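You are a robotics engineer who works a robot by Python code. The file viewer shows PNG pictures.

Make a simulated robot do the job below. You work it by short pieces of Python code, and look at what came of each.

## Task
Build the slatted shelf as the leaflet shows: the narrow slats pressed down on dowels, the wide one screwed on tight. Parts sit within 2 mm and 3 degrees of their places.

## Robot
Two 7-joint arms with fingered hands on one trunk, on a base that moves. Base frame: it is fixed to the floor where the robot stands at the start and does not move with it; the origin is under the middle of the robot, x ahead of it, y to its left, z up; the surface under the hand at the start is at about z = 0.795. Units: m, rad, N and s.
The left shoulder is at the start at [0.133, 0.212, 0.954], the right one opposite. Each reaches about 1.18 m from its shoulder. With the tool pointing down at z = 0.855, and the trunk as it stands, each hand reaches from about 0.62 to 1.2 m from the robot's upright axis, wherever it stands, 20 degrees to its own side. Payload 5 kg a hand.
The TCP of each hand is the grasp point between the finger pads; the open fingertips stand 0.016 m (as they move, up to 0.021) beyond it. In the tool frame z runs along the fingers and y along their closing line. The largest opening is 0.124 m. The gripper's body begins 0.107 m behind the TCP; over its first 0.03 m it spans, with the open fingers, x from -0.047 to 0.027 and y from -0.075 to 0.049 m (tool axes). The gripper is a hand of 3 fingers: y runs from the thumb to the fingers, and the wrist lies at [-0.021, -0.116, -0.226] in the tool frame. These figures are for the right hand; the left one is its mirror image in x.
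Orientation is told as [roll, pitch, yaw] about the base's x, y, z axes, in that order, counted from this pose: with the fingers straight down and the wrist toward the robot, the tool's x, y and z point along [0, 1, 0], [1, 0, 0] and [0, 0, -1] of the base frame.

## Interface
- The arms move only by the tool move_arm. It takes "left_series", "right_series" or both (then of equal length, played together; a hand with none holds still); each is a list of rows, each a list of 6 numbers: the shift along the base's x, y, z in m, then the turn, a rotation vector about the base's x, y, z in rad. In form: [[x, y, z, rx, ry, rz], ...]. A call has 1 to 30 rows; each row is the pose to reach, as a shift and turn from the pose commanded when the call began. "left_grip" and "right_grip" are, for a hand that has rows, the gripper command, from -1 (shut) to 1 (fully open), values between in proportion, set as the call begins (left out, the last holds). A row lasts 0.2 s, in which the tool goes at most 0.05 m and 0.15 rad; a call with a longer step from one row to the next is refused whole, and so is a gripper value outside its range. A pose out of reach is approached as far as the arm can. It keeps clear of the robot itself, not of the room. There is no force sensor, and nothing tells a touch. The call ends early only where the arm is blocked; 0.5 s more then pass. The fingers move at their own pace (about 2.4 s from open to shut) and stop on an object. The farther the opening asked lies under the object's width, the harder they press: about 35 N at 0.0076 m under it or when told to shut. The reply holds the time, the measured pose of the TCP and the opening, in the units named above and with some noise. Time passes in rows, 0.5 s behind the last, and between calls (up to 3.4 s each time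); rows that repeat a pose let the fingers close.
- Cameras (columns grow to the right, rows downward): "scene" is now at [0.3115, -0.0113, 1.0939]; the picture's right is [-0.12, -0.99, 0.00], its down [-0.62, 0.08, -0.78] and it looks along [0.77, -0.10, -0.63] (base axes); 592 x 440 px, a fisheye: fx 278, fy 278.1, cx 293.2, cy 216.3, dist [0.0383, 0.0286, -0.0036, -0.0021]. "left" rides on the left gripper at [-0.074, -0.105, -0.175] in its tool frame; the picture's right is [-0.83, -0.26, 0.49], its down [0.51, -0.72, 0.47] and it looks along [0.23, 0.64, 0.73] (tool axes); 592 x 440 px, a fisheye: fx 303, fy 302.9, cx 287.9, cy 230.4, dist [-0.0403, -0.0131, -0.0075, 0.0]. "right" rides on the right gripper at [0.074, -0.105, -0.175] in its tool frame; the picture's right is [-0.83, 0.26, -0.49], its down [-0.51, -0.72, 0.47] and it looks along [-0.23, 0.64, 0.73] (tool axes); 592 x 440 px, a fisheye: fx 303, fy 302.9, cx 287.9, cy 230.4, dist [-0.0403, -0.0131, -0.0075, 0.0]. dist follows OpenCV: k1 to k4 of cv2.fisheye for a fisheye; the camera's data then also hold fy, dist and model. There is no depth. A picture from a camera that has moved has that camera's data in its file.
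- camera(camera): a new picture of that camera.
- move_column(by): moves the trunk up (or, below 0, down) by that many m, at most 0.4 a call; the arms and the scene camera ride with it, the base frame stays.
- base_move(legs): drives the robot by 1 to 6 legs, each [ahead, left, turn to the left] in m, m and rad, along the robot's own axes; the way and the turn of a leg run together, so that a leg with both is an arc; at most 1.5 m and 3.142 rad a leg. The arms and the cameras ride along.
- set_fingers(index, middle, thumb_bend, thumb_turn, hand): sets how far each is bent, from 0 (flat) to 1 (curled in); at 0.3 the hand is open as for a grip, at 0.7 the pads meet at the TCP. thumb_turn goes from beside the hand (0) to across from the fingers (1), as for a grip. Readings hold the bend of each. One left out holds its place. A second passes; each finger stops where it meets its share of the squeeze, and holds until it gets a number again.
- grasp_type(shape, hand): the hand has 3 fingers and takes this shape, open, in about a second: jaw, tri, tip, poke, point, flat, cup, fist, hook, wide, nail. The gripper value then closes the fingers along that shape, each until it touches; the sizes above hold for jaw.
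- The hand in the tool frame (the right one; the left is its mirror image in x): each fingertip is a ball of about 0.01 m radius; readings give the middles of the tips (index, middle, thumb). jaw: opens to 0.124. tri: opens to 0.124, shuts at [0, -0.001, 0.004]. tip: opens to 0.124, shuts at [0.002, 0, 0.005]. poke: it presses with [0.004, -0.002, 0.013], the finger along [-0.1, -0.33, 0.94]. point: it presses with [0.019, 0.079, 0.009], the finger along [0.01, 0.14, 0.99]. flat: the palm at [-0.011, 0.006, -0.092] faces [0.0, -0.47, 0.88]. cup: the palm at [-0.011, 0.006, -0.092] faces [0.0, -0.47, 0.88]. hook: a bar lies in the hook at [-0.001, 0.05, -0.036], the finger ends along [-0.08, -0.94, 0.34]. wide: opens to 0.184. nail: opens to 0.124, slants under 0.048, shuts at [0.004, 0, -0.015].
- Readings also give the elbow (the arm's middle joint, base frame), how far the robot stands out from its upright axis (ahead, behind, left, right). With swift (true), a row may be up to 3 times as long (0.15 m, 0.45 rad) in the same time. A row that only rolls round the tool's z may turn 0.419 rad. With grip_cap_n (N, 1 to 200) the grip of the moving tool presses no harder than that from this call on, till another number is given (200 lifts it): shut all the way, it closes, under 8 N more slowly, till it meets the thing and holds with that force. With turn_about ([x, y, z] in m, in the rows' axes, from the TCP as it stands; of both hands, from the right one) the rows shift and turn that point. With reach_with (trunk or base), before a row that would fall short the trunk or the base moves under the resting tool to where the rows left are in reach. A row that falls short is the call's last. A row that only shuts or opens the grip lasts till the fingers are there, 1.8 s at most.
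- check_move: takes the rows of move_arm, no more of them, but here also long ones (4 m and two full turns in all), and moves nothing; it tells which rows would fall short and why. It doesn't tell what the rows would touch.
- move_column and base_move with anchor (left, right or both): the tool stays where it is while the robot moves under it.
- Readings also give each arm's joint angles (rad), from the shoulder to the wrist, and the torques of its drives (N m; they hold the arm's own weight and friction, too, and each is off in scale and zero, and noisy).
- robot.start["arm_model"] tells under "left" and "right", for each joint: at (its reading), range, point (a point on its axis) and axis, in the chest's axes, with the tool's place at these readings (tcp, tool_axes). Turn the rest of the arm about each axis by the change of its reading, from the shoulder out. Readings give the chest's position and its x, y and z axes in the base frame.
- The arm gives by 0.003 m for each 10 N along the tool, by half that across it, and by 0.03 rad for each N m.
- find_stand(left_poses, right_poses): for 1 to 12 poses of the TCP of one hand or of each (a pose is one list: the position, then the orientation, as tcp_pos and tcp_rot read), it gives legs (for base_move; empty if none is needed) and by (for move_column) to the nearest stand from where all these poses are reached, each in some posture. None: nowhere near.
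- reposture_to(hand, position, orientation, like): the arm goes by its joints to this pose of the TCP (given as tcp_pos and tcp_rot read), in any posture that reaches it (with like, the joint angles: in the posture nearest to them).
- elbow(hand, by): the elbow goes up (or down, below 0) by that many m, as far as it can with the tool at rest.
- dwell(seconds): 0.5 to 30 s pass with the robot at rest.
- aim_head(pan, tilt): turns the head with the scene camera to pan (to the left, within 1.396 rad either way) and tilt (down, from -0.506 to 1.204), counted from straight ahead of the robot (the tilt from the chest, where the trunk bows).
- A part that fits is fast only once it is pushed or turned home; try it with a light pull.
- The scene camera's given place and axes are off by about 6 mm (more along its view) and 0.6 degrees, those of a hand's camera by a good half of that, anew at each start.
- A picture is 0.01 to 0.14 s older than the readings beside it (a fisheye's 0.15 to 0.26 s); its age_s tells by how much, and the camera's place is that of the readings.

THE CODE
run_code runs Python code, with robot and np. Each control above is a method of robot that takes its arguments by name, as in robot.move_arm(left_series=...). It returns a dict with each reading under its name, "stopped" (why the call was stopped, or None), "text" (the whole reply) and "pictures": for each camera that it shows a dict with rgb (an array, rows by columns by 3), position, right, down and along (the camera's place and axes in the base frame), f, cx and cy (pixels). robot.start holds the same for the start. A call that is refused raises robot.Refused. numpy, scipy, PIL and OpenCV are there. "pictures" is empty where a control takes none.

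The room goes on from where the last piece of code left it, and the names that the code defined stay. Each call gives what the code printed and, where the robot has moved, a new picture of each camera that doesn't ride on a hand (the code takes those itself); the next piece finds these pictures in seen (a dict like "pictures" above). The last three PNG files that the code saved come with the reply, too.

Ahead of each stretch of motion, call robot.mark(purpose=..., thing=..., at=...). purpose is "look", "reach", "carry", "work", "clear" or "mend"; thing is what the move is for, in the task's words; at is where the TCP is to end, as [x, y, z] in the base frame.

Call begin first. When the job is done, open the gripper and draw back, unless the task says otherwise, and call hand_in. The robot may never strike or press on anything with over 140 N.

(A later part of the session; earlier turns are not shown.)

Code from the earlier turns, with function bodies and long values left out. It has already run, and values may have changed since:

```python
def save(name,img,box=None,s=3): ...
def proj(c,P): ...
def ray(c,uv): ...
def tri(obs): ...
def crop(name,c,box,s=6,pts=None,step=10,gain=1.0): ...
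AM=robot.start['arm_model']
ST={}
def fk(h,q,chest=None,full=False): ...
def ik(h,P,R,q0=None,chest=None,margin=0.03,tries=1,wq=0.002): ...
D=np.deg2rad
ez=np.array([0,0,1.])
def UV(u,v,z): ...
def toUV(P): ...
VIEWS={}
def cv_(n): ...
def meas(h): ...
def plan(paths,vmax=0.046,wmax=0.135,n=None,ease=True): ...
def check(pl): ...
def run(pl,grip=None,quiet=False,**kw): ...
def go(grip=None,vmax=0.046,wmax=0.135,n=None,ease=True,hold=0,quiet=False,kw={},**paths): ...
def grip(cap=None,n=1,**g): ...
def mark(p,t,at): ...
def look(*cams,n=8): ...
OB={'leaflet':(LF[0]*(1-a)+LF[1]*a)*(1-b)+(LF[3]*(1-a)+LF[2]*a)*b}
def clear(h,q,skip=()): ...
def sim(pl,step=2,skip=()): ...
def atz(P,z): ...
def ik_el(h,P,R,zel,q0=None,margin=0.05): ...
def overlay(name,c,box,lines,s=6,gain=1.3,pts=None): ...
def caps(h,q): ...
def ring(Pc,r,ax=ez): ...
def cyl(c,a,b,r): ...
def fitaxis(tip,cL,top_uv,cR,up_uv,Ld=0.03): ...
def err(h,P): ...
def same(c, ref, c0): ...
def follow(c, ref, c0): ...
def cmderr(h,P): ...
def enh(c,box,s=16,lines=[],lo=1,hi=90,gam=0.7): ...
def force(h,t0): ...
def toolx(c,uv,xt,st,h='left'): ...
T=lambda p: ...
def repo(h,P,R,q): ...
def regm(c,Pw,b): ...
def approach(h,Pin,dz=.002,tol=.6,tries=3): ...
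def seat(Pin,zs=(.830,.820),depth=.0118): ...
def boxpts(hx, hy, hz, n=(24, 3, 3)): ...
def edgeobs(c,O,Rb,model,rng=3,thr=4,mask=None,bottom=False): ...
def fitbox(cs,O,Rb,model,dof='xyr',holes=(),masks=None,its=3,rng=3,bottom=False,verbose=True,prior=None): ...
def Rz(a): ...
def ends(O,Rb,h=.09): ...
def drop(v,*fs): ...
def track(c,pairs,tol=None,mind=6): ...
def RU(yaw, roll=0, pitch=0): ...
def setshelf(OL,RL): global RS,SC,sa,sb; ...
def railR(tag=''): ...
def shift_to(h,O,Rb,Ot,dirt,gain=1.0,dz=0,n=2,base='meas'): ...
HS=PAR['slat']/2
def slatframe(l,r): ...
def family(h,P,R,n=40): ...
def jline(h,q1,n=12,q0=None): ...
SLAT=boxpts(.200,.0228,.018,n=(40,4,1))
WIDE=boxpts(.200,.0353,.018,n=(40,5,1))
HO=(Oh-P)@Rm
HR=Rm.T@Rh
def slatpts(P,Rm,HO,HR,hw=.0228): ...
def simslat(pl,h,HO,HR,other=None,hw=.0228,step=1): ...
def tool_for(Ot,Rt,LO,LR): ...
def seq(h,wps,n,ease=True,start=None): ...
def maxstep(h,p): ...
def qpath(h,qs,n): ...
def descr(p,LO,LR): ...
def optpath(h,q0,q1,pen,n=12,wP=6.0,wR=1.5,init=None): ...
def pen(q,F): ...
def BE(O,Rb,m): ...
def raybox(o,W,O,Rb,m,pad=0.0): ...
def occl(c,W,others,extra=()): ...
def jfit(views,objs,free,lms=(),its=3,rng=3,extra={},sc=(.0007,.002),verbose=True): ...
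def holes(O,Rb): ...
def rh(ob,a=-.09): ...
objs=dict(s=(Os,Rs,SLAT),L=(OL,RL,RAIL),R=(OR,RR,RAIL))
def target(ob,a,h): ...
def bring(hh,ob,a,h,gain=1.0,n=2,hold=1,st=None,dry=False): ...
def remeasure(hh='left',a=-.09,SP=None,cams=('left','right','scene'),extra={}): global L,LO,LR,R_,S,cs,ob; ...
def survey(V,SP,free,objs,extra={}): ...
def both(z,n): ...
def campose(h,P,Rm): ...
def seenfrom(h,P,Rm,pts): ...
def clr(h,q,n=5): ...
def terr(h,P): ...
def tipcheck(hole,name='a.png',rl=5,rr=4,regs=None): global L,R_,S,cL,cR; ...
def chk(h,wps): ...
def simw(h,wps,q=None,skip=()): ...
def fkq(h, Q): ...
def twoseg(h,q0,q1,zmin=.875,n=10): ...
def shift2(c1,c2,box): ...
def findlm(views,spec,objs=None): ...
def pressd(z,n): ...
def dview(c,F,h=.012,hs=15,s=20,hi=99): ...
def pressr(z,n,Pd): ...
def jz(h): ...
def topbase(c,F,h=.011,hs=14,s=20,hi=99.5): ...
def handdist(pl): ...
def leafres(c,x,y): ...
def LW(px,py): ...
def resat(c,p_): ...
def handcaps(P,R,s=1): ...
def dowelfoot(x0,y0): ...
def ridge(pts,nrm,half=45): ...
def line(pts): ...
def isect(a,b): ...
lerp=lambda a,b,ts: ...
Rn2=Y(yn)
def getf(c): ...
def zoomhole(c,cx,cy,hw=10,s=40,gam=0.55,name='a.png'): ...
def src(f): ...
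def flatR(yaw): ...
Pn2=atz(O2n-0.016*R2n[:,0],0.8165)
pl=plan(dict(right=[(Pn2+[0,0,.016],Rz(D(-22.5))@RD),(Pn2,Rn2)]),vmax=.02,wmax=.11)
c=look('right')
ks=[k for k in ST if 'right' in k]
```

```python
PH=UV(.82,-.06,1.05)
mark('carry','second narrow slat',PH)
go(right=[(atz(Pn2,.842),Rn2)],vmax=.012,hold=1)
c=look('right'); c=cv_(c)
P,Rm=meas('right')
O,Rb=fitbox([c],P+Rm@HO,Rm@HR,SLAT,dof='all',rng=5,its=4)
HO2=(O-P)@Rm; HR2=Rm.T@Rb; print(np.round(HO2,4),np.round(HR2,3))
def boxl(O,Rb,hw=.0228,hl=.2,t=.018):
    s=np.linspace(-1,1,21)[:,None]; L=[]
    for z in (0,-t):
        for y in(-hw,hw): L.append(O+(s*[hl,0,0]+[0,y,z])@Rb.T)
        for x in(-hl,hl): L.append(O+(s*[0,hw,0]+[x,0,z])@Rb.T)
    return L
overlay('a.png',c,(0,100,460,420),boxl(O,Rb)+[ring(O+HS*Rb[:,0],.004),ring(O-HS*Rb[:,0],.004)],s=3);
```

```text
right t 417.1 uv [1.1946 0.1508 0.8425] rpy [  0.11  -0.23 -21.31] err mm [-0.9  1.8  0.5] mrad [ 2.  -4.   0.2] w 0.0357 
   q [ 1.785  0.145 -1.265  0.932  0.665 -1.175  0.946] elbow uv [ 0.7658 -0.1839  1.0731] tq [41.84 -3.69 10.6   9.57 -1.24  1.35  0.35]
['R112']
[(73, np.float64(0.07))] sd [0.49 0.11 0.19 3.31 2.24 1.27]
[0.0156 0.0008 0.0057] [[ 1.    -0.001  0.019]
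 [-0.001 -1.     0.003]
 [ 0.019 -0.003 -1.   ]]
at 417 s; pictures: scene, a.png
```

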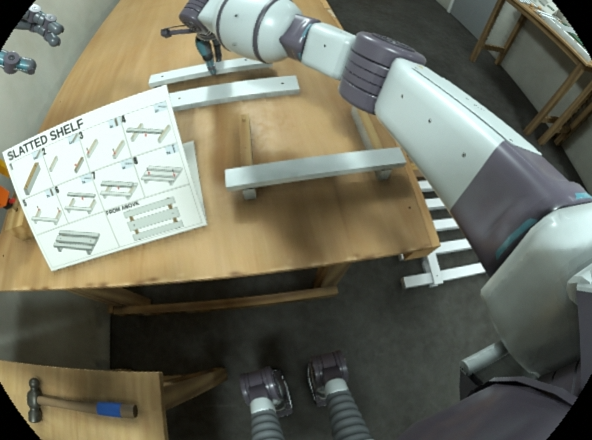

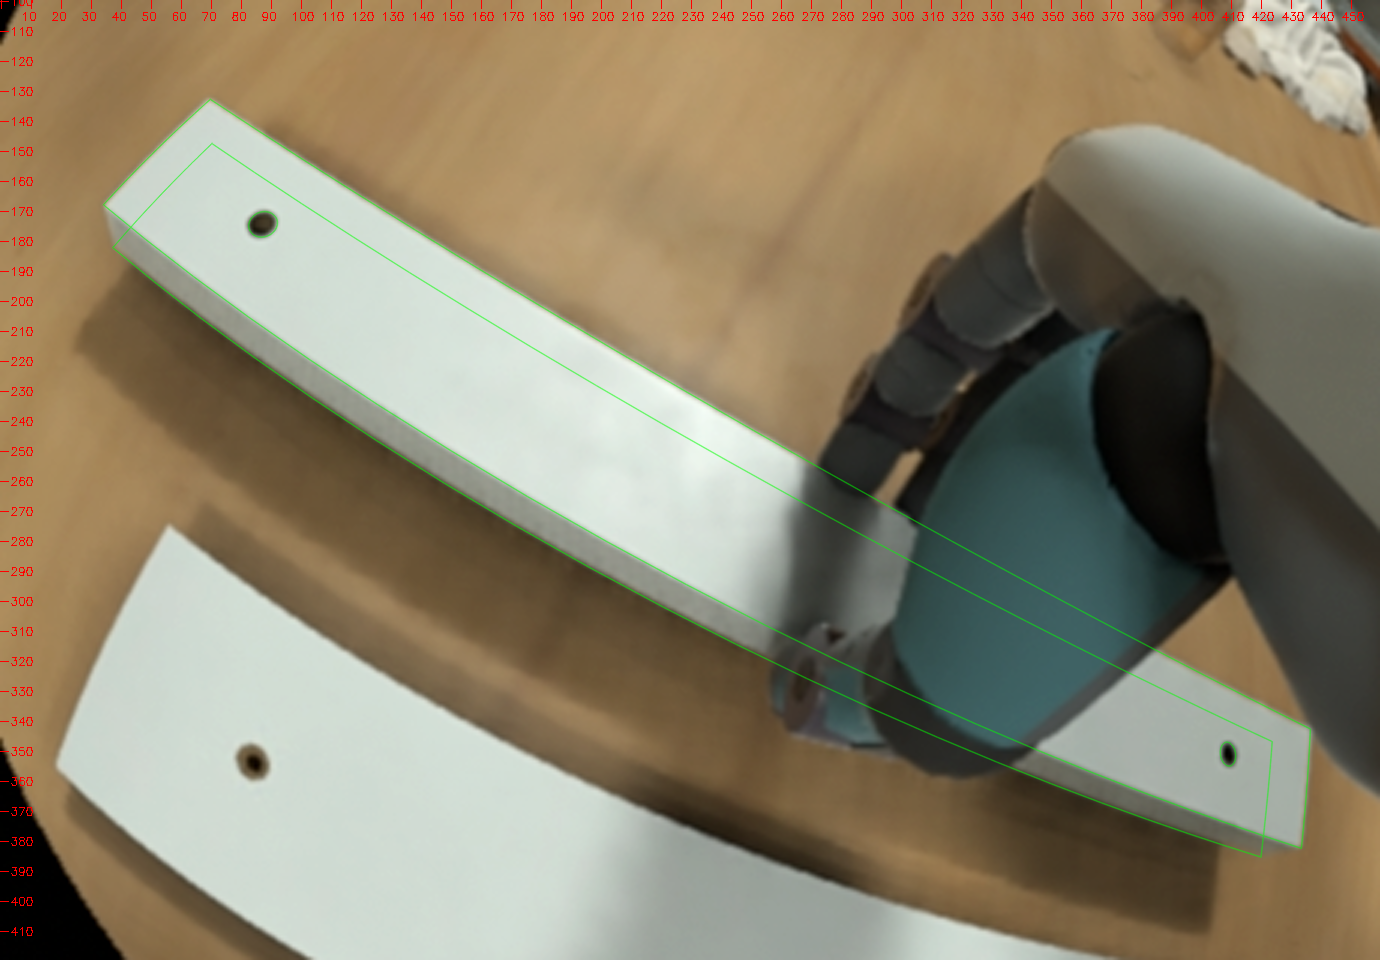

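```python
HO,HR=HO2,HR2
wr=[(UV(1.17,.09,.895),RU(0,10)),(UV(1.06,-.01,.995),RU(0,42)),(UV(.92,-.055,1.048),RU(0,76)),(PH,RU(0,90))]
wl=[(UV(.81,.22,1.16),RU(0,-72)),(UV(.82,.05,1.103),RU(0,-90))]
pl=plan(dict(right=wr,left=wl),vmax=.04,wmax=.11); print(len(pl['right']))
check(pl); sim(pl); simslat(pl,'right',HO,HR,other='left'); ql,qr=handdist(pl)
v=VIEWS['R58']['st']; print(v['right_joint angles'],v['left_joint angles'],v['left_width'],toUV(np.array(v['left_tcp_pos'])))
```

```text
17
every row is in reach
left fingertips at the last pose, as now bent (base frame): [[0.819, -0.282, 1.112], [0.82, -0.283, 1.087], [0.734, -0.246, 1.103]]
right fingertips at the last pose, as now bent (base frame): [[0.765, -0.368, 1.059], [0.765, -0.37, 1.035], [0.71, -0.348, 1.05]]
right ['189 cam/le', '207 cam/le', '251 thumb/le', '236 thumb/le', '226 thumb/le', '225 thumb/le', '232 fing/le', '226 fing/le', '226 fing/le'] 
  q [ 0.6168  1.0937 -0.3421  2.2962  1.133  -0.1513  1.5055] elbow [ 0.4115 -0.6146  0.9795]
left ['86 upper/wa', '86 upper/wa', '89 upper/wa', '93 elb/wa', '102 upper/wa', '98 fing/le', '82 fing/le', '71 fing/le', '70 fing/le'] 
  q [ 1.157   0.8901 -0.7734  2.2281  1.1494 -0.3061  1.5533] elbow [0.4203 0.5943 0.9633]
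 0 tcp [1.191 0.133 0.856] zmin 0.828 leaflet 336  other 440 fing
 1 tcp [1.181 0.108 0.878] zmin 0.837 leaflet 313  other 404 fing
 2 tcp [1.165 0.083 0.902] zmin 0.844 leaflet 285  other 361 fing
 3 tcp [1.147 0.061 0.924] zmin 0.848 leaflet 256  other 317 fing
 4 tcp [1.127 0.039 0.945] zmin 0.851 leaflet 231  other 275 fing
 5 tcp [1.105 0.018 0.964] zmin 0.854 leaflet 210  other 237 fing
 6 tcp [1.082 0.001 0.982] zmin 0.856 leaflet 196  other 203 fing
 7 tcp [ 1.058 -0.011  0.996] zmin 0.857 leaflet 189  other 172 fing
 8 tcp [ 1.034 -0.02   1.009] zmin 0.857 leaflet 190  other 145 fing
 9 tcp [ 1.01  -0.028  1.022] zmin 0.859 leaflet 197  other 127 fing
10 tcp [ 0.986 -0.036  1.033] zmin 0.862 leaflet 205  other 116 fing
11 tcp [ 0.961 -0.044  1.042] zmin 0.864 leaflet 214  other 106 fing
12 tcp [ 0.934 -0.051  1.047] zmin 0.864 leaflet 223  other 96 fing
13 tcp [ 0.9   -0.059  1.049] zmin 0.864 leaflet 231  other 84 fing
14 tcp [ 0.861 -0.06   1.05 ] zmin 0.864 leaflet 231  other 73 fing
15 tcp [ 0.834 -0.06   1.05 ] zmin 0.865 leaflet 223  other 61 fing
16 tcp [ 0.82 -0.06  1.05] zmin 0.865 leaflet 217  other 56 fing
['269 fing/cam', '259 fing/cam', '251 fing/cam', '248 fing/cam', '250 fing/cam', '256 fing/cam', '262 fing/cam', '266 fing/cam', '258 fing/thumb', '227 fing/thumb', '196 fing/thumb', '167 fing/thumb', '141 fing/thumb', '118 fing/thumb', '92 fing/fing', '71 fing/fing', '62 fing/fing']
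[0.771, 1.215, -0.534, 2.302, 0.155, -0.066, 2.552] [1.805, 1.059, -1.518, 2.238, 2.452, 0.152, 0.459] 0.0711 [0.8188 0.0488 1.1047]
at 417 s; pictures: scene
```

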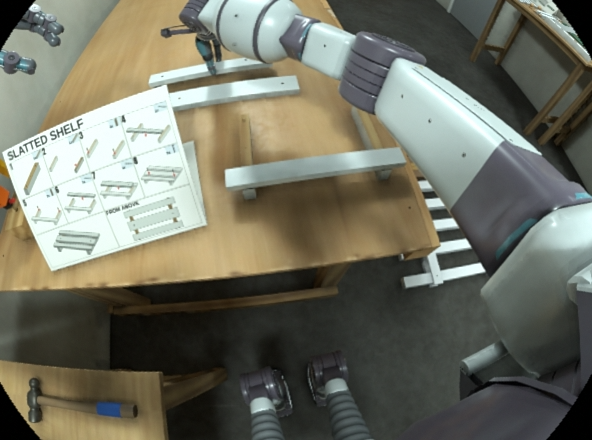

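```python
mark('carry','second narrow slat',PH)
for h in pl: pl[h]=pl[h]+[pl[h][-1]]
run(pl)
S,L,R_=look('scene','left','right')
save('a.png',L['rgb'],s=2); save('b.png',R_['rgb'],s=2)
```

```text
right t 421.2 uv [ 0.82   -0.059   1.0519] rpy [ 90.01   0.   -22.23] err mm [0.  1.  1.9] mrad [ 0.2 -0.  -4. ] w 0.0 
   q [ 0.641  1.117 -0.377  2.299  1.002 -0.127  1.649] elbow uv [ 0.4134 -0.6202  0.9893] tq [13.01 31.16 11.35 10.99  0.    2.69 -0.09]
left t 421.2 uv [0.8217 0.0498 1.1037] rpy [-89.84   0.11 -22.12] err mm [ 1.7 -0.2  0.7] mrad [ 2.8  2.  -2. ] w 0.071 
   q [ 1.25   0.937 -0.885  2.224  1.079 -0.241  1.663] elbow uv [0.4277 0.6058 0.9899] tq [38.35 17.39 23.63  8.26  0.06  2.19  0.04]
['S113', 'L113', 'R113']
at 421 s; pictures: scene, a.png, b.png
```

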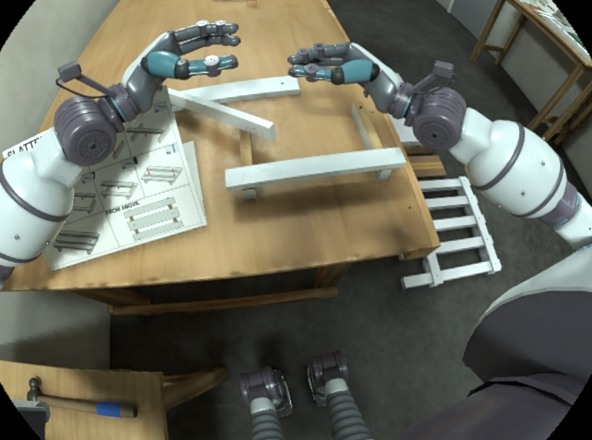

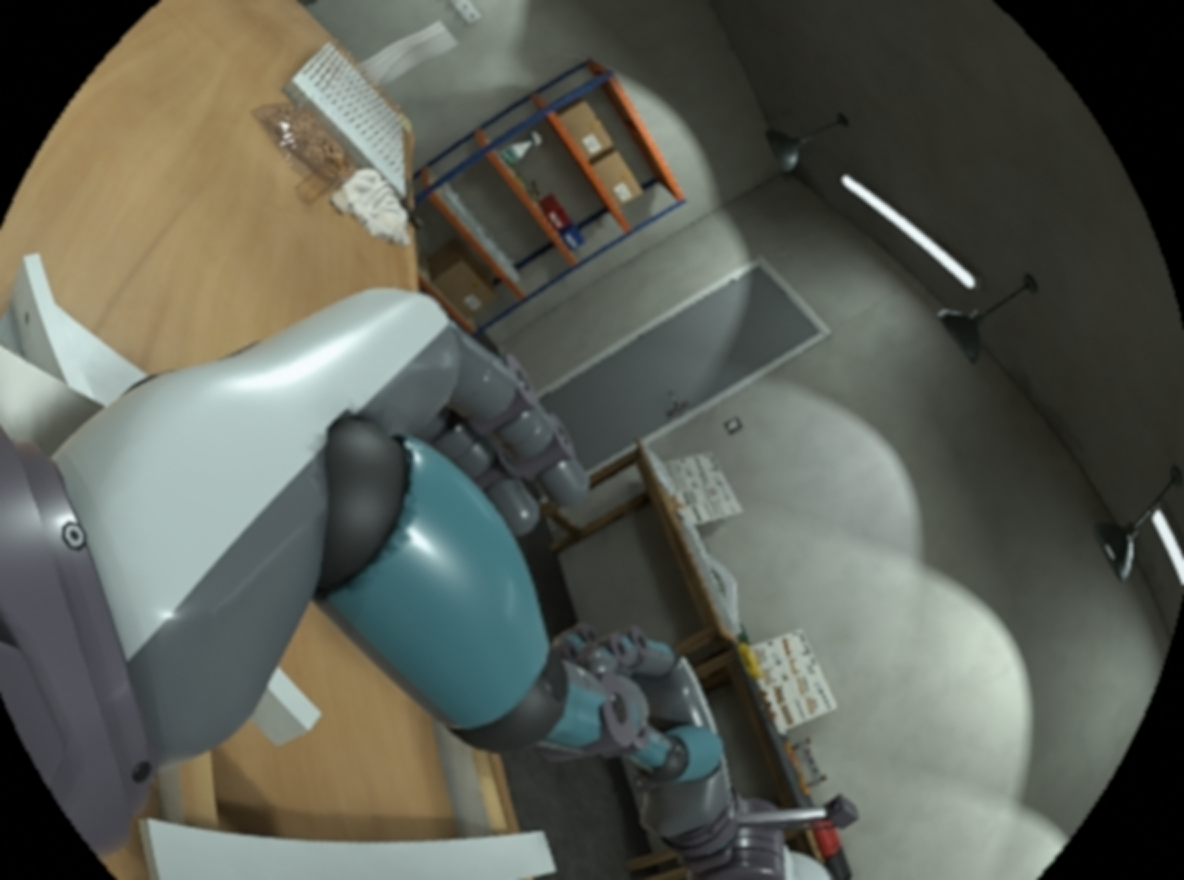

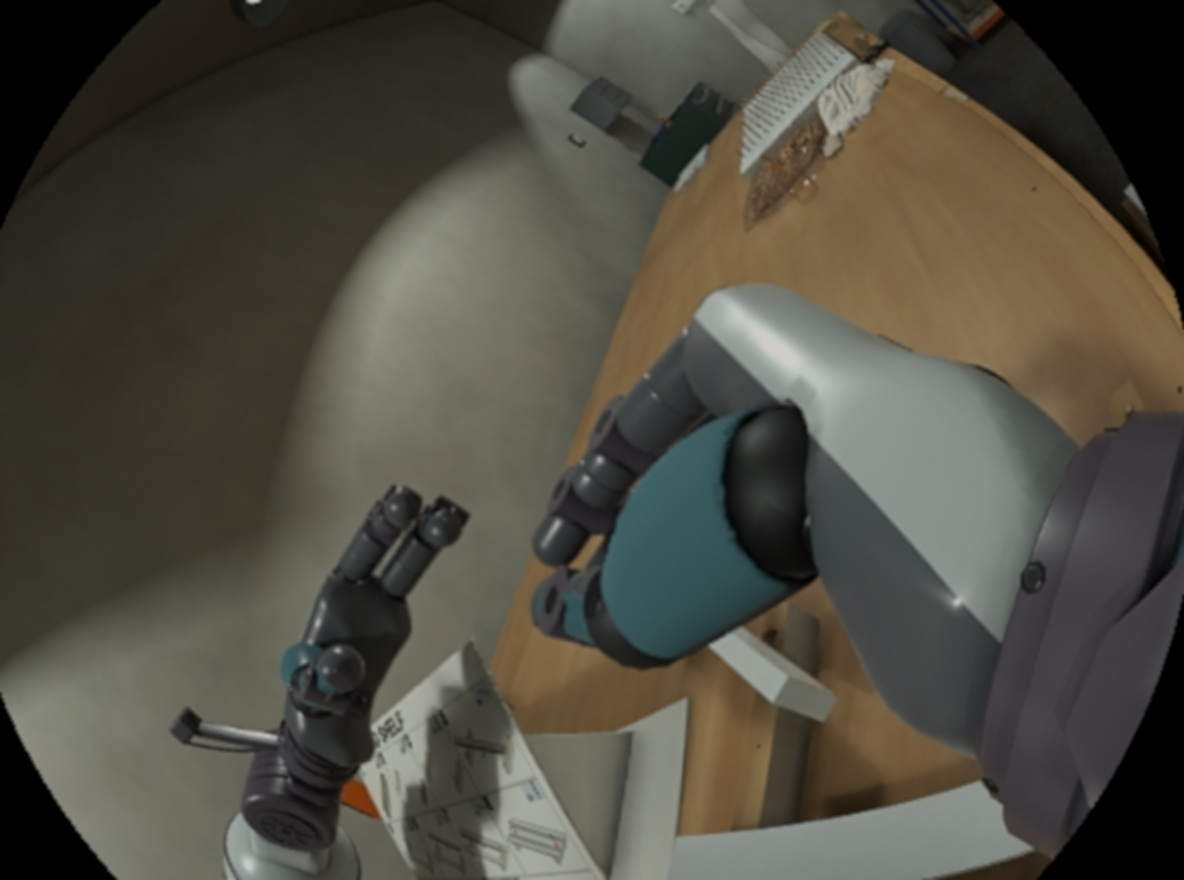

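```python
S=cv_('S113'); L=cv_('L113'); R_=cv_('R113')
crop('a.png',S,(140,60,420,210),s=5)
crop('b.png',R_,(220,270,460,440),s=5)
crop('c.png',L,(0,100,300,440),s=3);
```

```text
at 421 s; pictures: a.png, b.png, c.png
```

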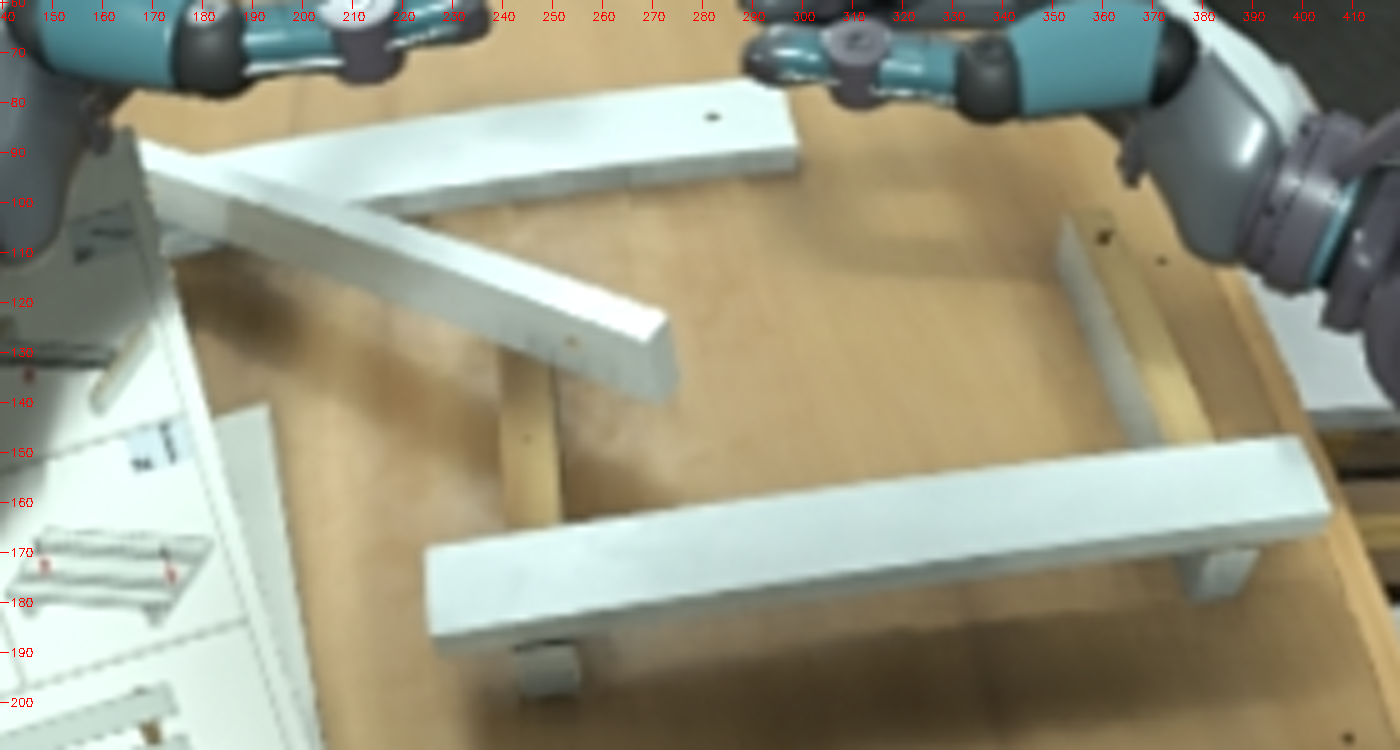

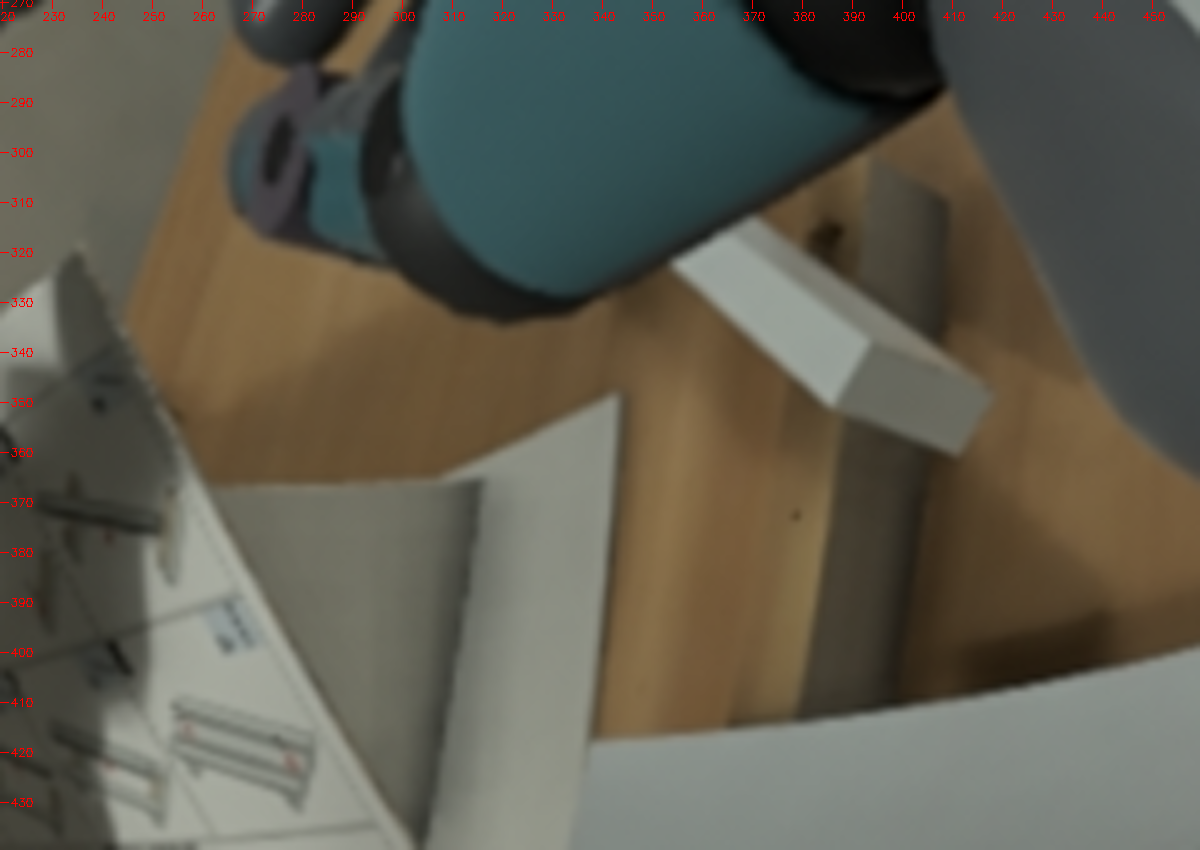

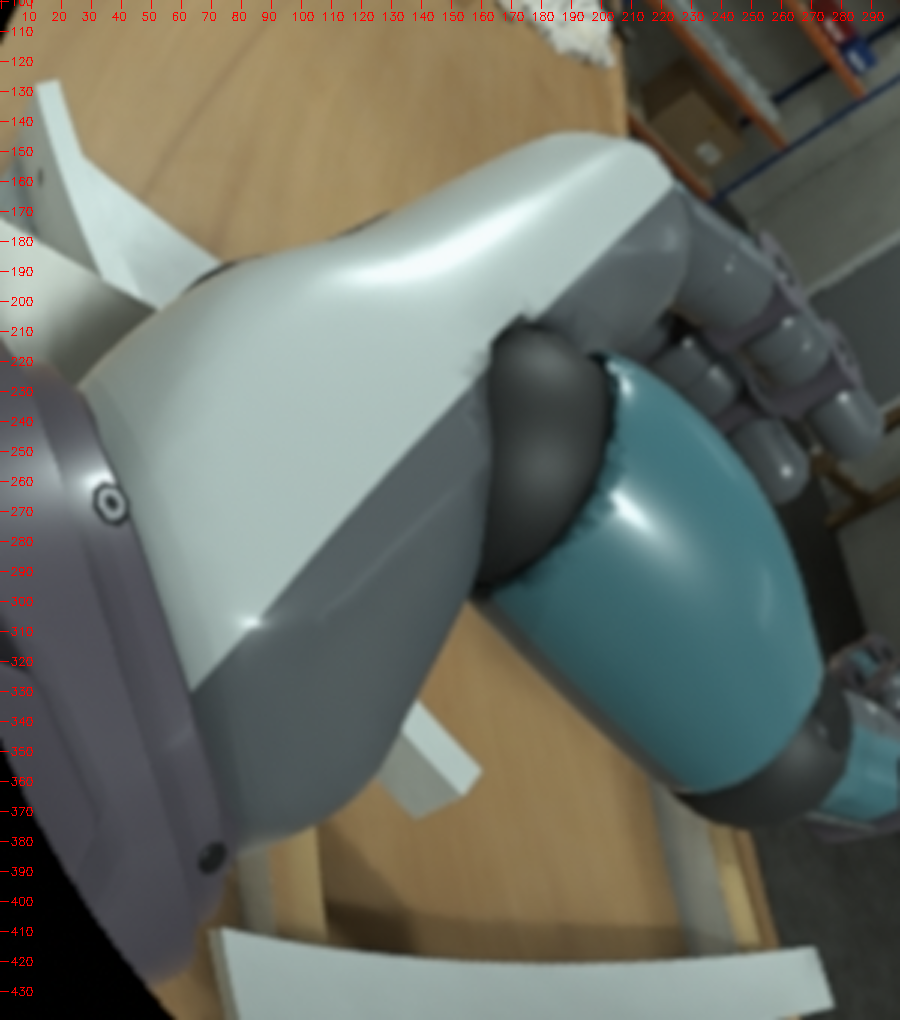

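```python
from scipy.optimize import least_squares
from scipy.spatial.transform import Rotation as Rot
P1,e1=tri([(S,np.array([268.5,126])),(R_,np.array([386.5,351])),(L,np.array([154,365]))]); print(toUV(P1),e1)
P2,e2=tri([(S,np.array([272.5,121.5])),(R_,np.array([393.5,338.5])),(L,np.array([160.5,356.5]))]); print(toUV(P2),e2)
P3,e3=tri([(S,np.array([272,140])),(R_,np.array([411.5,361])),(L,np.array([139,372.5]))]); print(toUV(P3),e3)
# slat frame: x along (toward far/left end), z = hole face normal, y = z cross x
dx=UV(.62,.78,0)-UV(0,0,0); dx=dx/np.linalg.norm(dx); dz=np.cross(ez,dx); dy=np.cross(dz,dx); print(toUV(dz),toUV(dy))
R0=np.stack([dx,dy,dz],1); hw=.0228
sgn=np.sign(dy[2])
obs=[(S,[-.2,sgn*hw,0],[268.5,126]),(R_,[-.2,sgn*hw,0],[386.5,351]),(L,[-.2,sgn*hw,0],[154,365]),
(S,[-.2,sgn*hw,-.018],[272.5,121.5]),(R_,[-.2,sgn*hw,-.018],[393.5,338.5]),(L,[-.2,sgn*hw,-.018],[160.5,356.5]),
(S,[-.2,-sgn*hw,0],[272,140]),(R_,[-.2,-sgn*hw,0],[411.5,361]),(L,[-.2,-sgn*hw,0],[139,372.5]),(R_,[-.2,-sgn*hw,-.018],[417.7,349]),
(S,[-HS,0,0],[253.7,127.8]),(L,[HS,0,0],[13.5,158]),(L,[.2,sgn*hw,0],[11.5,127.5]),(L,[.2,sgn*hw,-.018],[19,126])]
O0=P1+.2*dx-hw*ez
def f(x):
    Rr=Rot.from_rotvec(x[3:]).as_matrix()@R0
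    return np.concatenate([proj(c,O0+x[:3]+Rr@np.array(p))-np.array(uv) for c,p,uv in obs])
s=least_squares(f,np.zeros(6)); print(np.round(s.fun.reshape(-1,2),1).tolist())
OF=O0+s.x[:3]; RF=Rot.from_rotvec(s.x[3:]).as_matrix()@R0
print(toUV(OF),[toUV(RF[:,i]) for i in range(3)])
for x in(-.2,.2): print([np.round(toUV(OF+RF@np.array([x,y,z])),4).tolist() for y in(-hw,hw) for z in (0,-.018)])
# wide slat from the views before the drop
c1=cv_('R112'); OW0=UV(1.089,.10,.8126); RW0=flatR(-21)
OW,RW=fitbox([c1,cv_('R111'),cv_('R110')],OW0,RW0,WIDE,rng=5,its=4); print('wide',toUV(OW),np.degrees(np.arctan2(-RW[0,0],RW[1,0])))
ls=boxl(OF,RF)+boxl(OW,RW,hw=.0353)+boxl(*objs['s'][:2])+boxl(*objs['L'][:2],hw=.0125,hl=.115,t=.04)+boxl(*objs['R'][:2],hw=.0125,hl=.115,t=.04)
overlay('a.png',S,(140,60,420,210),ls,s=5,gain=1);overlay('b.png',R_,(220,270,460,440),ls,s=5);overlay('c.png',L,(0,100,300,440),ls,s=3);
```

```text
[ 0.841  -0.0019  0.8883] [array([-0.4,  0.9]), array([-0.2, -1. ]), array([ 0.9, -0.2])]
[ 0.8539 -0.0121  0.8895] [array([-0.2,  0.4]), array([-0.1, -0.9]), array([0.4, 0.3])]
[ 0.84   -0.0067  0.8451] [array([-0.5,  0.2]), array([ 0.4, -1.1]), array([0.5, 0.9])]
[-0.7828  0.6222  0.    ] [ 0.  0. -1.]
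[[-0.8, 1.1], [-1.3, -0.2], [0.7, 0.2], [-0.1, 0.3], [-0.2, -1.1], [0.6, 0.2], [-1.1, 0.8], [0.2, -0.3], [-1.0, 1.2], [1.6, -0.8], [-0.4, 0.1], [-0.4, 0.7], [0.2, -0.4], [0.3, -0.2]]
[0.9661 0.1512 0.8505] [array([ 0.6316,  0.7713, -0.0786]), array([-0.0097, -0.0935, -0.9956]), array([-0.7753,  0.6295, -0.0516])]
[[0.84, -0.001, 0.889], [0.854, -0.0123, 0.8899], [0.8396, -0.0052, 0.8436], [0.8536, -0.0165, 0.8445]]
[[1.0927, 0.3076, 0.8575], [1.1066, 0.2962, 0.8584], [1.0922, 0.3033, 0.8121], [1.1062, 0.292, 0.813]]
[(54, np.float64(0.05)), (52, np.float64(1.49)), (23, np.float64(0.18))] sd [0.07 0.04 0.3 ]
wide [1.0919 0.0994 0.8126] -20.855760870414713
at 421 s; pictures: a.png, b.png, c.png
```

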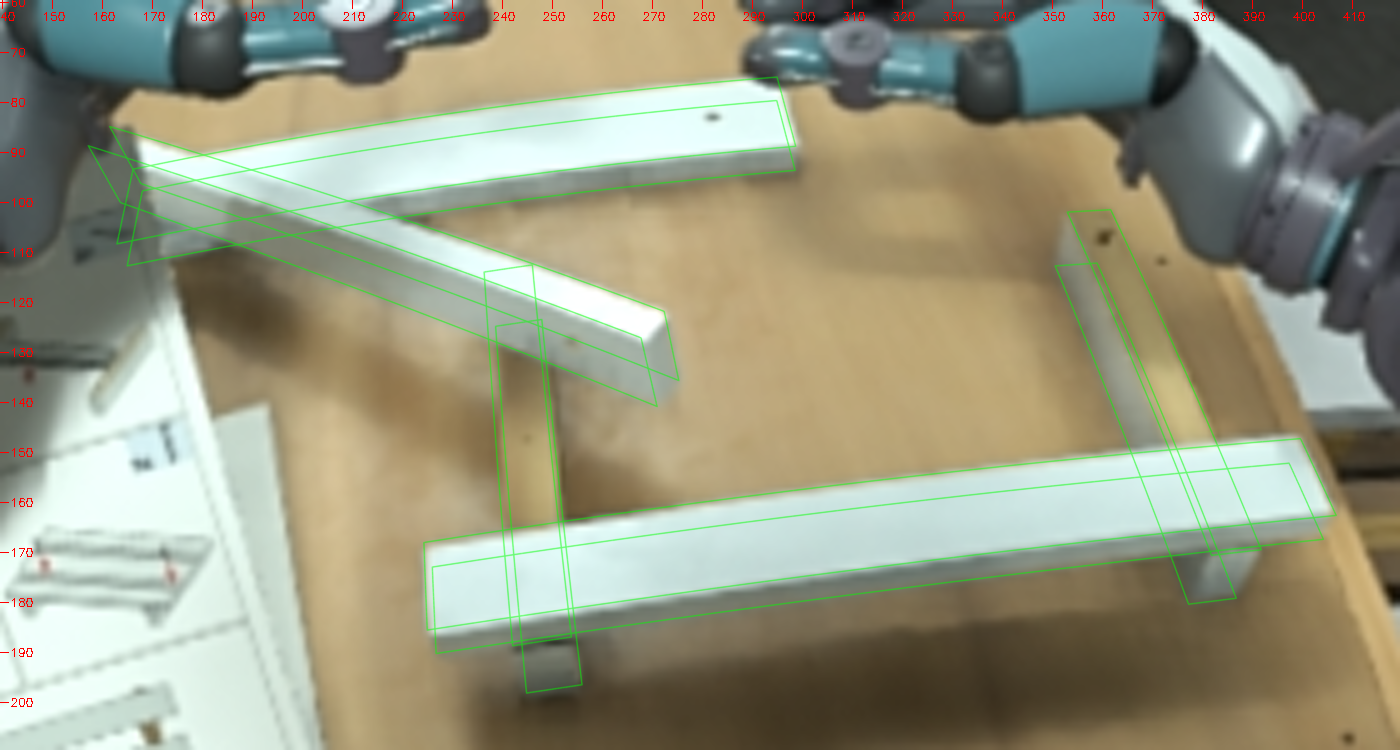

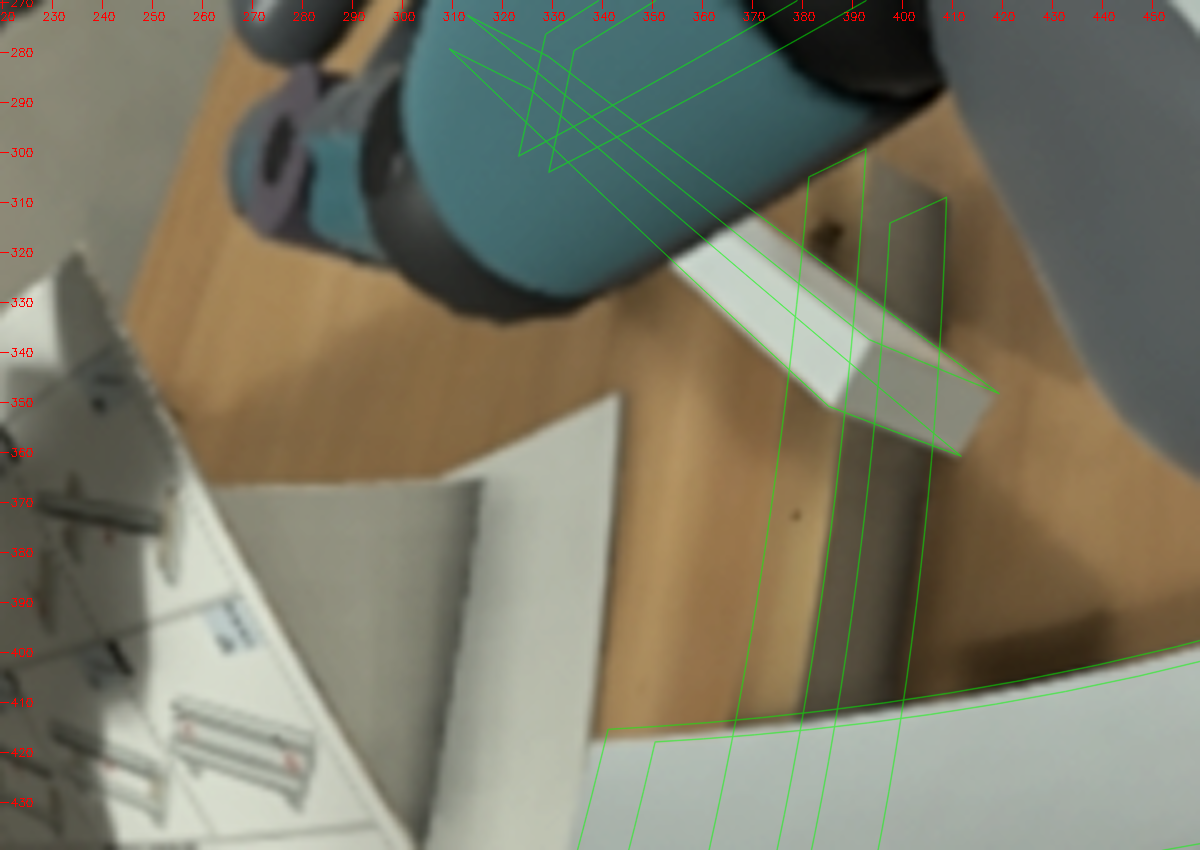

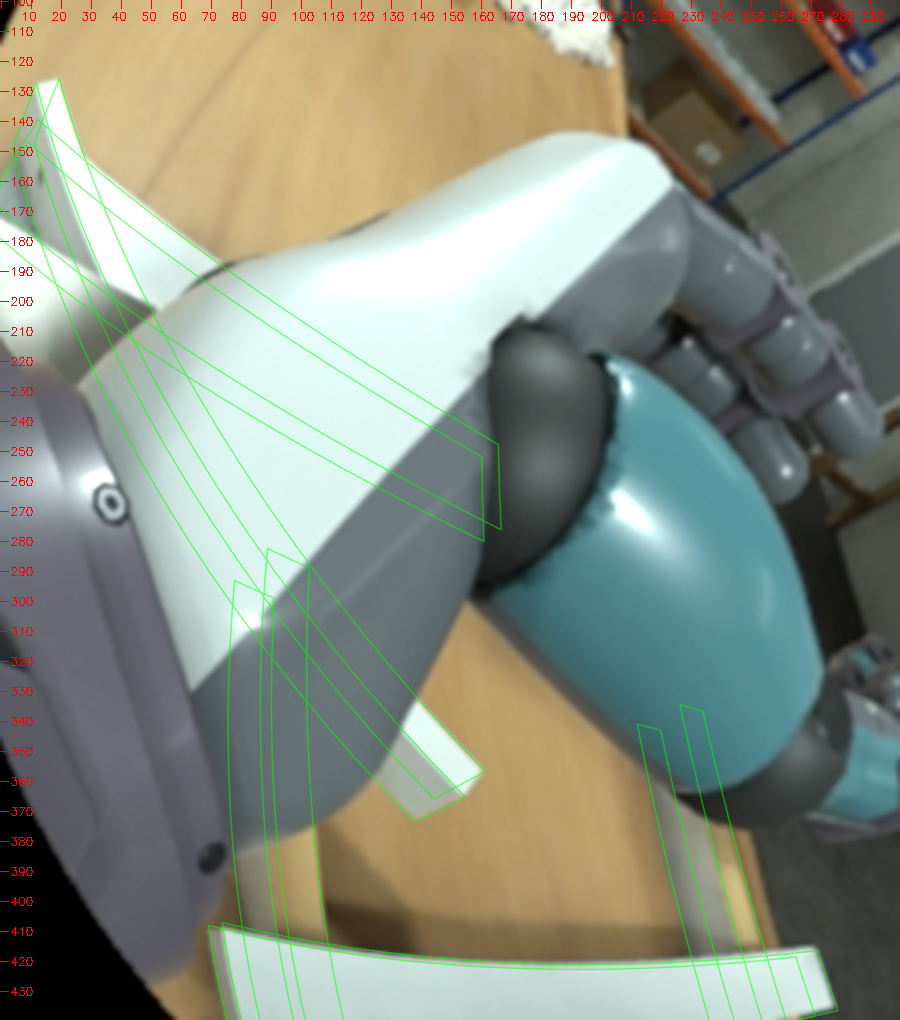

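```python
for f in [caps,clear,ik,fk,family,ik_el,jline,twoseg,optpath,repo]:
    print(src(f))
print([ (j['range']) for j in robot.start['arm_model']['right']['joints']] if 'joints' in robot.start['arm_model']['right'] else robot.start['arm_model']['right'].keys())
print({k:(len(v),np.round(toUV(v).min(0),3).tolist(),np.round(toUV(v).max(0),3).tolist()) for k,v in OB.items()})
Pb,e=tri([(S,np.array([193.3,140.8])),(R_,np.array([343.5,348.5]))]); print('base corner',toUV(Pb),e)
def onz(c,uv,z):
    d=ray(c,np.array(uv,float)); return c['position']+d*(z-c['position'][2])/d[2]
print('support foot',toUV(onz(R_,[316,365.5],.798)),toUV(onz(R_,[304,438],.798)),'base left',toUV(onz(R_,[309,364],.797)))
```

```text
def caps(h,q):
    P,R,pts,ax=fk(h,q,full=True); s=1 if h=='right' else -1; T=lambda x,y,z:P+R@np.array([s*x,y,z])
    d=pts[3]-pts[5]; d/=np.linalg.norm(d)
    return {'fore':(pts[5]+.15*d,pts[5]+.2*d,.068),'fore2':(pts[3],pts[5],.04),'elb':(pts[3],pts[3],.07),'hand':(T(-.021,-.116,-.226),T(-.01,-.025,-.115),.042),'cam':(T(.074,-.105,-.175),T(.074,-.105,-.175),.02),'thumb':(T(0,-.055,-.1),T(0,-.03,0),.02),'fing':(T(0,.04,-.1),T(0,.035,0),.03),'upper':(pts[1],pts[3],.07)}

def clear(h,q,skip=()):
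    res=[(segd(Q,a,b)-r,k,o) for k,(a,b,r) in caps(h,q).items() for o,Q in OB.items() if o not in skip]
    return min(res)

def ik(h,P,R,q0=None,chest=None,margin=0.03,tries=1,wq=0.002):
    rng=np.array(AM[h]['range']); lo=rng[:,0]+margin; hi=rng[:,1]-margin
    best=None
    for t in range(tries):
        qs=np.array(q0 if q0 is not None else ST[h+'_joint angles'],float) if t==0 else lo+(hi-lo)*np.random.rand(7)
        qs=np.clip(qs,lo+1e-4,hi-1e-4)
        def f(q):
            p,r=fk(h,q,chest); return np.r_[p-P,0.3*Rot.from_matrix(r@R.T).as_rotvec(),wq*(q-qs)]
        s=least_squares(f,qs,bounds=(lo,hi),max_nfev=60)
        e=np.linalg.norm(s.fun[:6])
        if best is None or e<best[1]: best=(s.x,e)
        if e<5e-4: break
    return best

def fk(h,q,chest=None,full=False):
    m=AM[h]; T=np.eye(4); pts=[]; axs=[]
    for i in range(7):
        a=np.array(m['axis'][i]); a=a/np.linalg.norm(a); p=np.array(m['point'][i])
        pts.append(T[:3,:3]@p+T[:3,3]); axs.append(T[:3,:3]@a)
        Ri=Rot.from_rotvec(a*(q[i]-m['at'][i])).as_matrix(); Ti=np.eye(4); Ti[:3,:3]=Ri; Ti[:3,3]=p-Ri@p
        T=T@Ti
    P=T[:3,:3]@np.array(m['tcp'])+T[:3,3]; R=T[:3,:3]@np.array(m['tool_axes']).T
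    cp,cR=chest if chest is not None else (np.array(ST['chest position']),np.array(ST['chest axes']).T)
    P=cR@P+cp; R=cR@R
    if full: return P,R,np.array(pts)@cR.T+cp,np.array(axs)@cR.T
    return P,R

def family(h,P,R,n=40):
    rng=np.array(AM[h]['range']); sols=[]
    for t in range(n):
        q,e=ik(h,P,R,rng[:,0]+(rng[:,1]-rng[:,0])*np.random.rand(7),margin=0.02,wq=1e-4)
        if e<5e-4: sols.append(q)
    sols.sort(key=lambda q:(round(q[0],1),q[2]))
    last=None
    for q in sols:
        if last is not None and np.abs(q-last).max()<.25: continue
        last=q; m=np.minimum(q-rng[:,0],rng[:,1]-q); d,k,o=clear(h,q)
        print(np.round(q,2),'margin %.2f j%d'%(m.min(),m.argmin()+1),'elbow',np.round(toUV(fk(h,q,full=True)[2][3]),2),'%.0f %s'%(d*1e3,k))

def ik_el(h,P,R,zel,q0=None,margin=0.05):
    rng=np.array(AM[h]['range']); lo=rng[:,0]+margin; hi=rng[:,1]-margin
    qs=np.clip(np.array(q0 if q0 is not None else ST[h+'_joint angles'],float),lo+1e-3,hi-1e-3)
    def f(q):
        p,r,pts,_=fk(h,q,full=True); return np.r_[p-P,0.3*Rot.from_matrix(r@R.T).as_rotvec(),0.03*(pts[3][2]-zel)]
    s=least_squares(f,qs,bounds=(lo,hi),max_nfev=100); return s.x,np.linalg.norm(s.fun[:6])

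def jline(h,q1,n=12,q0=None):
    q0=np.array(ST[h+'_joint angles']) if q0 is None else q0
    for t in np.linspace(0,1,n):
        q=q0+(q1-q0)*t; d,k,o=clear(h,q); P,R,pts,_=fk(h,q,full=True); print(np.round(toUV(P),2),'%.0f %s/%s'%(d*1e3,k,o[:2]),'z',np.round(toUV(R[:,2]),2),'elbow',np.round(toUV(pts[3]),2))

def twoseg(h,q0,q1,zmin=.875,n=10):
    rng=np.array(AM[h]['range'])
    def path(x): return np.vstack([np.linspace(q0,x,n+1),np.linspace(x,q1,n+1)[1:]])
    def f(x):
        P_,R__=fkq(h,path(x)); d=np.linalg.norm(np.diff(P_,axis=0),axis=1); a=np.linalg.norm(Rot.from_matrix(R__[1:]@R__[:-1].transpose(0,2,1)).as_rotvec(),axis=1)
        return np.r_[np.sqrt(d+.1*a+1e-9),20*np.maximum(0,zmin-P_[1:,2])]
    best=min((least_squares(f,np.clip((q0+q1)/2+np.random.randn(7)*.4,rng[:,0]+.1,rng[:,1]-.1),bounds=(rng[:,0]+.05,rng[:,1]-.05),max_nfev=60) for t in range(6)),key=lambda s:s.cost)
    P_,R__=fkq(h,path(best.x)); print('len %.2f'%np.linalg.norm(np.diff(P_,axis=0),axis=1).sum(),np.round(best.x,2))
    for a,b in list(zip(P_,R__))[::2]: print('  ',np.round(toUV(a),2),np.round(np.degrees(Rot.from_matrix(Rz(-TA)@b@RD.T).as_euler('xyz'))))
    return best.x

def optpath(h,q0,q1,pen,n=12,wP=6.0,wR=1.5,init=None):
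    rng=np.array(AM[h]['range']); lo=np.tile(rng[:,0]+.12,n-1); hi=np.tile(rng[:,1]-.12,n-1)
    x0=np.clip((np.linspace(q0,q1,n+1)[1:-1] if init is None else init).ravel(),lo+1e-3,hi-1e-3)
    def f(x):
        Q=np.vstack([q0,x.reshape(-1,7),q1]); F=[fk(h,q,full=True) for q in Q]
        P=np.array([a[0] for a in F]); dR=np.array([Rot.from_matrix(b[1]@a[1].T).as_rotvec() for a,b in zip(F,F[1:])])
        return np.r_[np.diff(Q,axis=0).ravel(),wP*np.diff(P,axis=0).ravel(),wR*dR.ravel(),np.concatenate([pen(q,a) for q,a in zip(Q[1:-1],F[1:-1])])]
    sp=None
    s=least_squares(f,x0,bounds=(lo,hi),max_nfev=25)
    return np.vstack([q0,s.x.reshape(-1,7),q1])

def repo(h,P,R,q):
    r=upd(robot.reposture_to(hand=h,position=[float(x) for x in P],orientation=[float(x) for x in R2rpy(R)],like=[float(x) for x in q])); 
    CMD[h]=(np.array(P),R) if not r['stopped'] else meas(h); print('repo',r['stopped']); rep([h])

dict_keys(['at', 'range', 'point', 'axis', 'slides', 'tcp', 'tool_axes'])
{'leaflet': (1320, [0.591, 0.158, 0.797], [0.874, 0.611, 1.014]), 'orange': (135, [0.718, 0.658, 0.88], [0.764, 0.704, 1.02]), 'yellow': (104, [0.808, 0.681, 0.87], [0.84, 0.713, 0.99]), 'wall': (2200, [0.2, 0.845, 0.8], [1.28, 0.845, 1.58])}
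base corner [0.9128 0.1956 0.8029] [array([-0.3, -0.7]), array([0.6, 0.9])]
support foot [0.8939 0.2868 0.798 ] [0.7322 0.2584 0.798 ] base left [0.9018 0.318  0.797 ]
at 421 s; pictures: none, as the robot has not moved
```

```python
print(np.array(AM['right']['range']).tolist())
# support wedge of the leaflet stand
t=np.linspace(0,1,12)
A0,A1,A2=UV(.894,.287,.798),UV(.62,.24,.798),UV(.84,.28,.98)
OB['stand']=np.array([A0*(1-a-b)+A1*a+A2*b for a in t for b in t if a+b<=1]+[UV(.913,.196,.8)])
OC=OF-.009*RF[:,2]   # slat's centre
def gpose(side,lean,dx=0,up=0.0):
    # side=+1: thumb on the hole face; lean>0: wrist leans toward the slat's near (right) end
    y=-side*RF[:,2]; z=RF[:,1]*np.cos(D(lean))+RF[:,0]*np.sin(D(lean)); x=np.cross(y,z)
    return OC+dx*RF[:,0]-up*RF[:,1],np.stack([x,y,z],1)
np.random.seed(0)
for h in('right','left'):
  rng=np.array(AM[h]['range'])
  for side in(1,-1):
    for lean in(-30,0,25,45,60):
        P,Rm=gpose(side,lean); out=[]
        for tr in range(8):
            q,e=ik(h,P,Rm,ST[h+'_joint angles'] if tr==0 else rng[:,0]+(rng[:,1]-rng[:,0])*np.random.rand(7),margin=.05,wq=1e-4)
            if e<5e-4: out.append((clear(h,q),q))
        if out:
            (d,k,o),q=max(out,key=lambda a:a[0][0]); print(h,side,lean,len(out),'%.0f %s/%s'%(d*1e3,k,o),np.round(q,2),np.round(toUV(fk(h,q,full=True)[2][3]),2))
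        else: print(h,side,lean,'none')
```

```text
[[-1.15192, 2.96706], [-0.40143, 2.56563], [-2.56563, 2.56563], [0.03491, 2.51327], [-2.86234, 2.86234], [-2.00713, 2.00713], [-3.00197, 3.00197]]
right 1 -30 2 11 fore/leaflet [ 2.08 -0.1  -1.99  1.02  1.27 -1.95  1.69] [ 0.76 -0.07  1.19]
right 1 0 7 -9 hand/leaflet [ 2.32  0.06 -2.17  1.5  -1.82  1.48 -0.9 ] [ 0.77 -0.15  1.29]
right 1 25 6 9 cam/leaflet [ 1.5   0.31 -1.19  1.77  0.24 -1.82  1.99] [ 0.71 -0.27  0.96]
right 1 45 3 14 cam/leaflet [ 1.1   0.25 -0.84  1.9  -0.18 -1.54  1.86] [ 0.59 -0.26  0.82]
right 1 60 6 41 cam/leaflet [ 0.88  0.19 -0.68  1.93 -0.36 -1.22  1.88] [ 0.51 -0.25  0.77]
right -1 -30 none
right -1 0 4 36 fing/stand [ 1.75  0.17 -1.16  0.98  1.69 -1.73 -1.51] [ 0.76 -0.2   1.06]
right -1 25 3 36 fing/stand [ 2.17  0.4  -1.99  1.35 -0.7   0.92  1.23] [ 0.77 -0.3   1.23]
right -1 45 4 36 fing/stand [ 1.76  0.58 -1.42  1.54 -1.18  0.88  1.22] [ 0.73 -0.39  1.07]
right -1 60 3 36 fing/stand [ 1.65  0.66 -1.37  1.61 -1.1   0.69  0.94] [ 0.7  -0.42  1.04]
left 1 -30 5 -1 fore/leaflet [ 2.12  0.67 -2.03  1.41 -0.46  0.64  2.56] [0.61 0.53 1.2 ]
left 1 0 4 12 hand/leaflet [ 2.15  0.71 -1.95  1.7  -1.67  0.53 -2.88] [0.6  0.55 1.21]
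left 1 25 6 -11 hand/leaflet [ 0.94 -0.29  0.01  1.88 -0.01 -1.58 -0.91] [0.49 0.1  0.8 ]
left 1 45 6 29 hand/leaflet [ 1.88  0.64 -1.71  1.95 -2.8   1.19 -2.53] [0.61 0.52 1.12]
left 1 60 4 42 fore/leaflet [ 1.77  0.59 -1.67  1.96  0.06 -1.37  0.51] [0.62 0.5  1.07]
left -1 -30 4 36 fing/stand [ 2.18  0.05 -2.42  0.73  2.57 -1.9   2.56] [0.73 0.27 1.22]
left -1 0 1 36 fing/stand [ 2.29  0.11 -2.28  1.11 -0.98  1.67 -0.05] [0.72 0.3  1.28]
left -1 25 2 36 fing/stand [ 2.12  0.17 -1.95  1.27  1.59 -1.89 -2.74] [0.72 0.32 1.21]
left -1 45 none
left -1 60 1 36 fing/stand [ 2.19 -0.06 -2.3   1.29  1.51 -1.9  -2.3 ] [0.73 0.22 1.23]
at 421 s; pictures: none, as the robot has not moved
```

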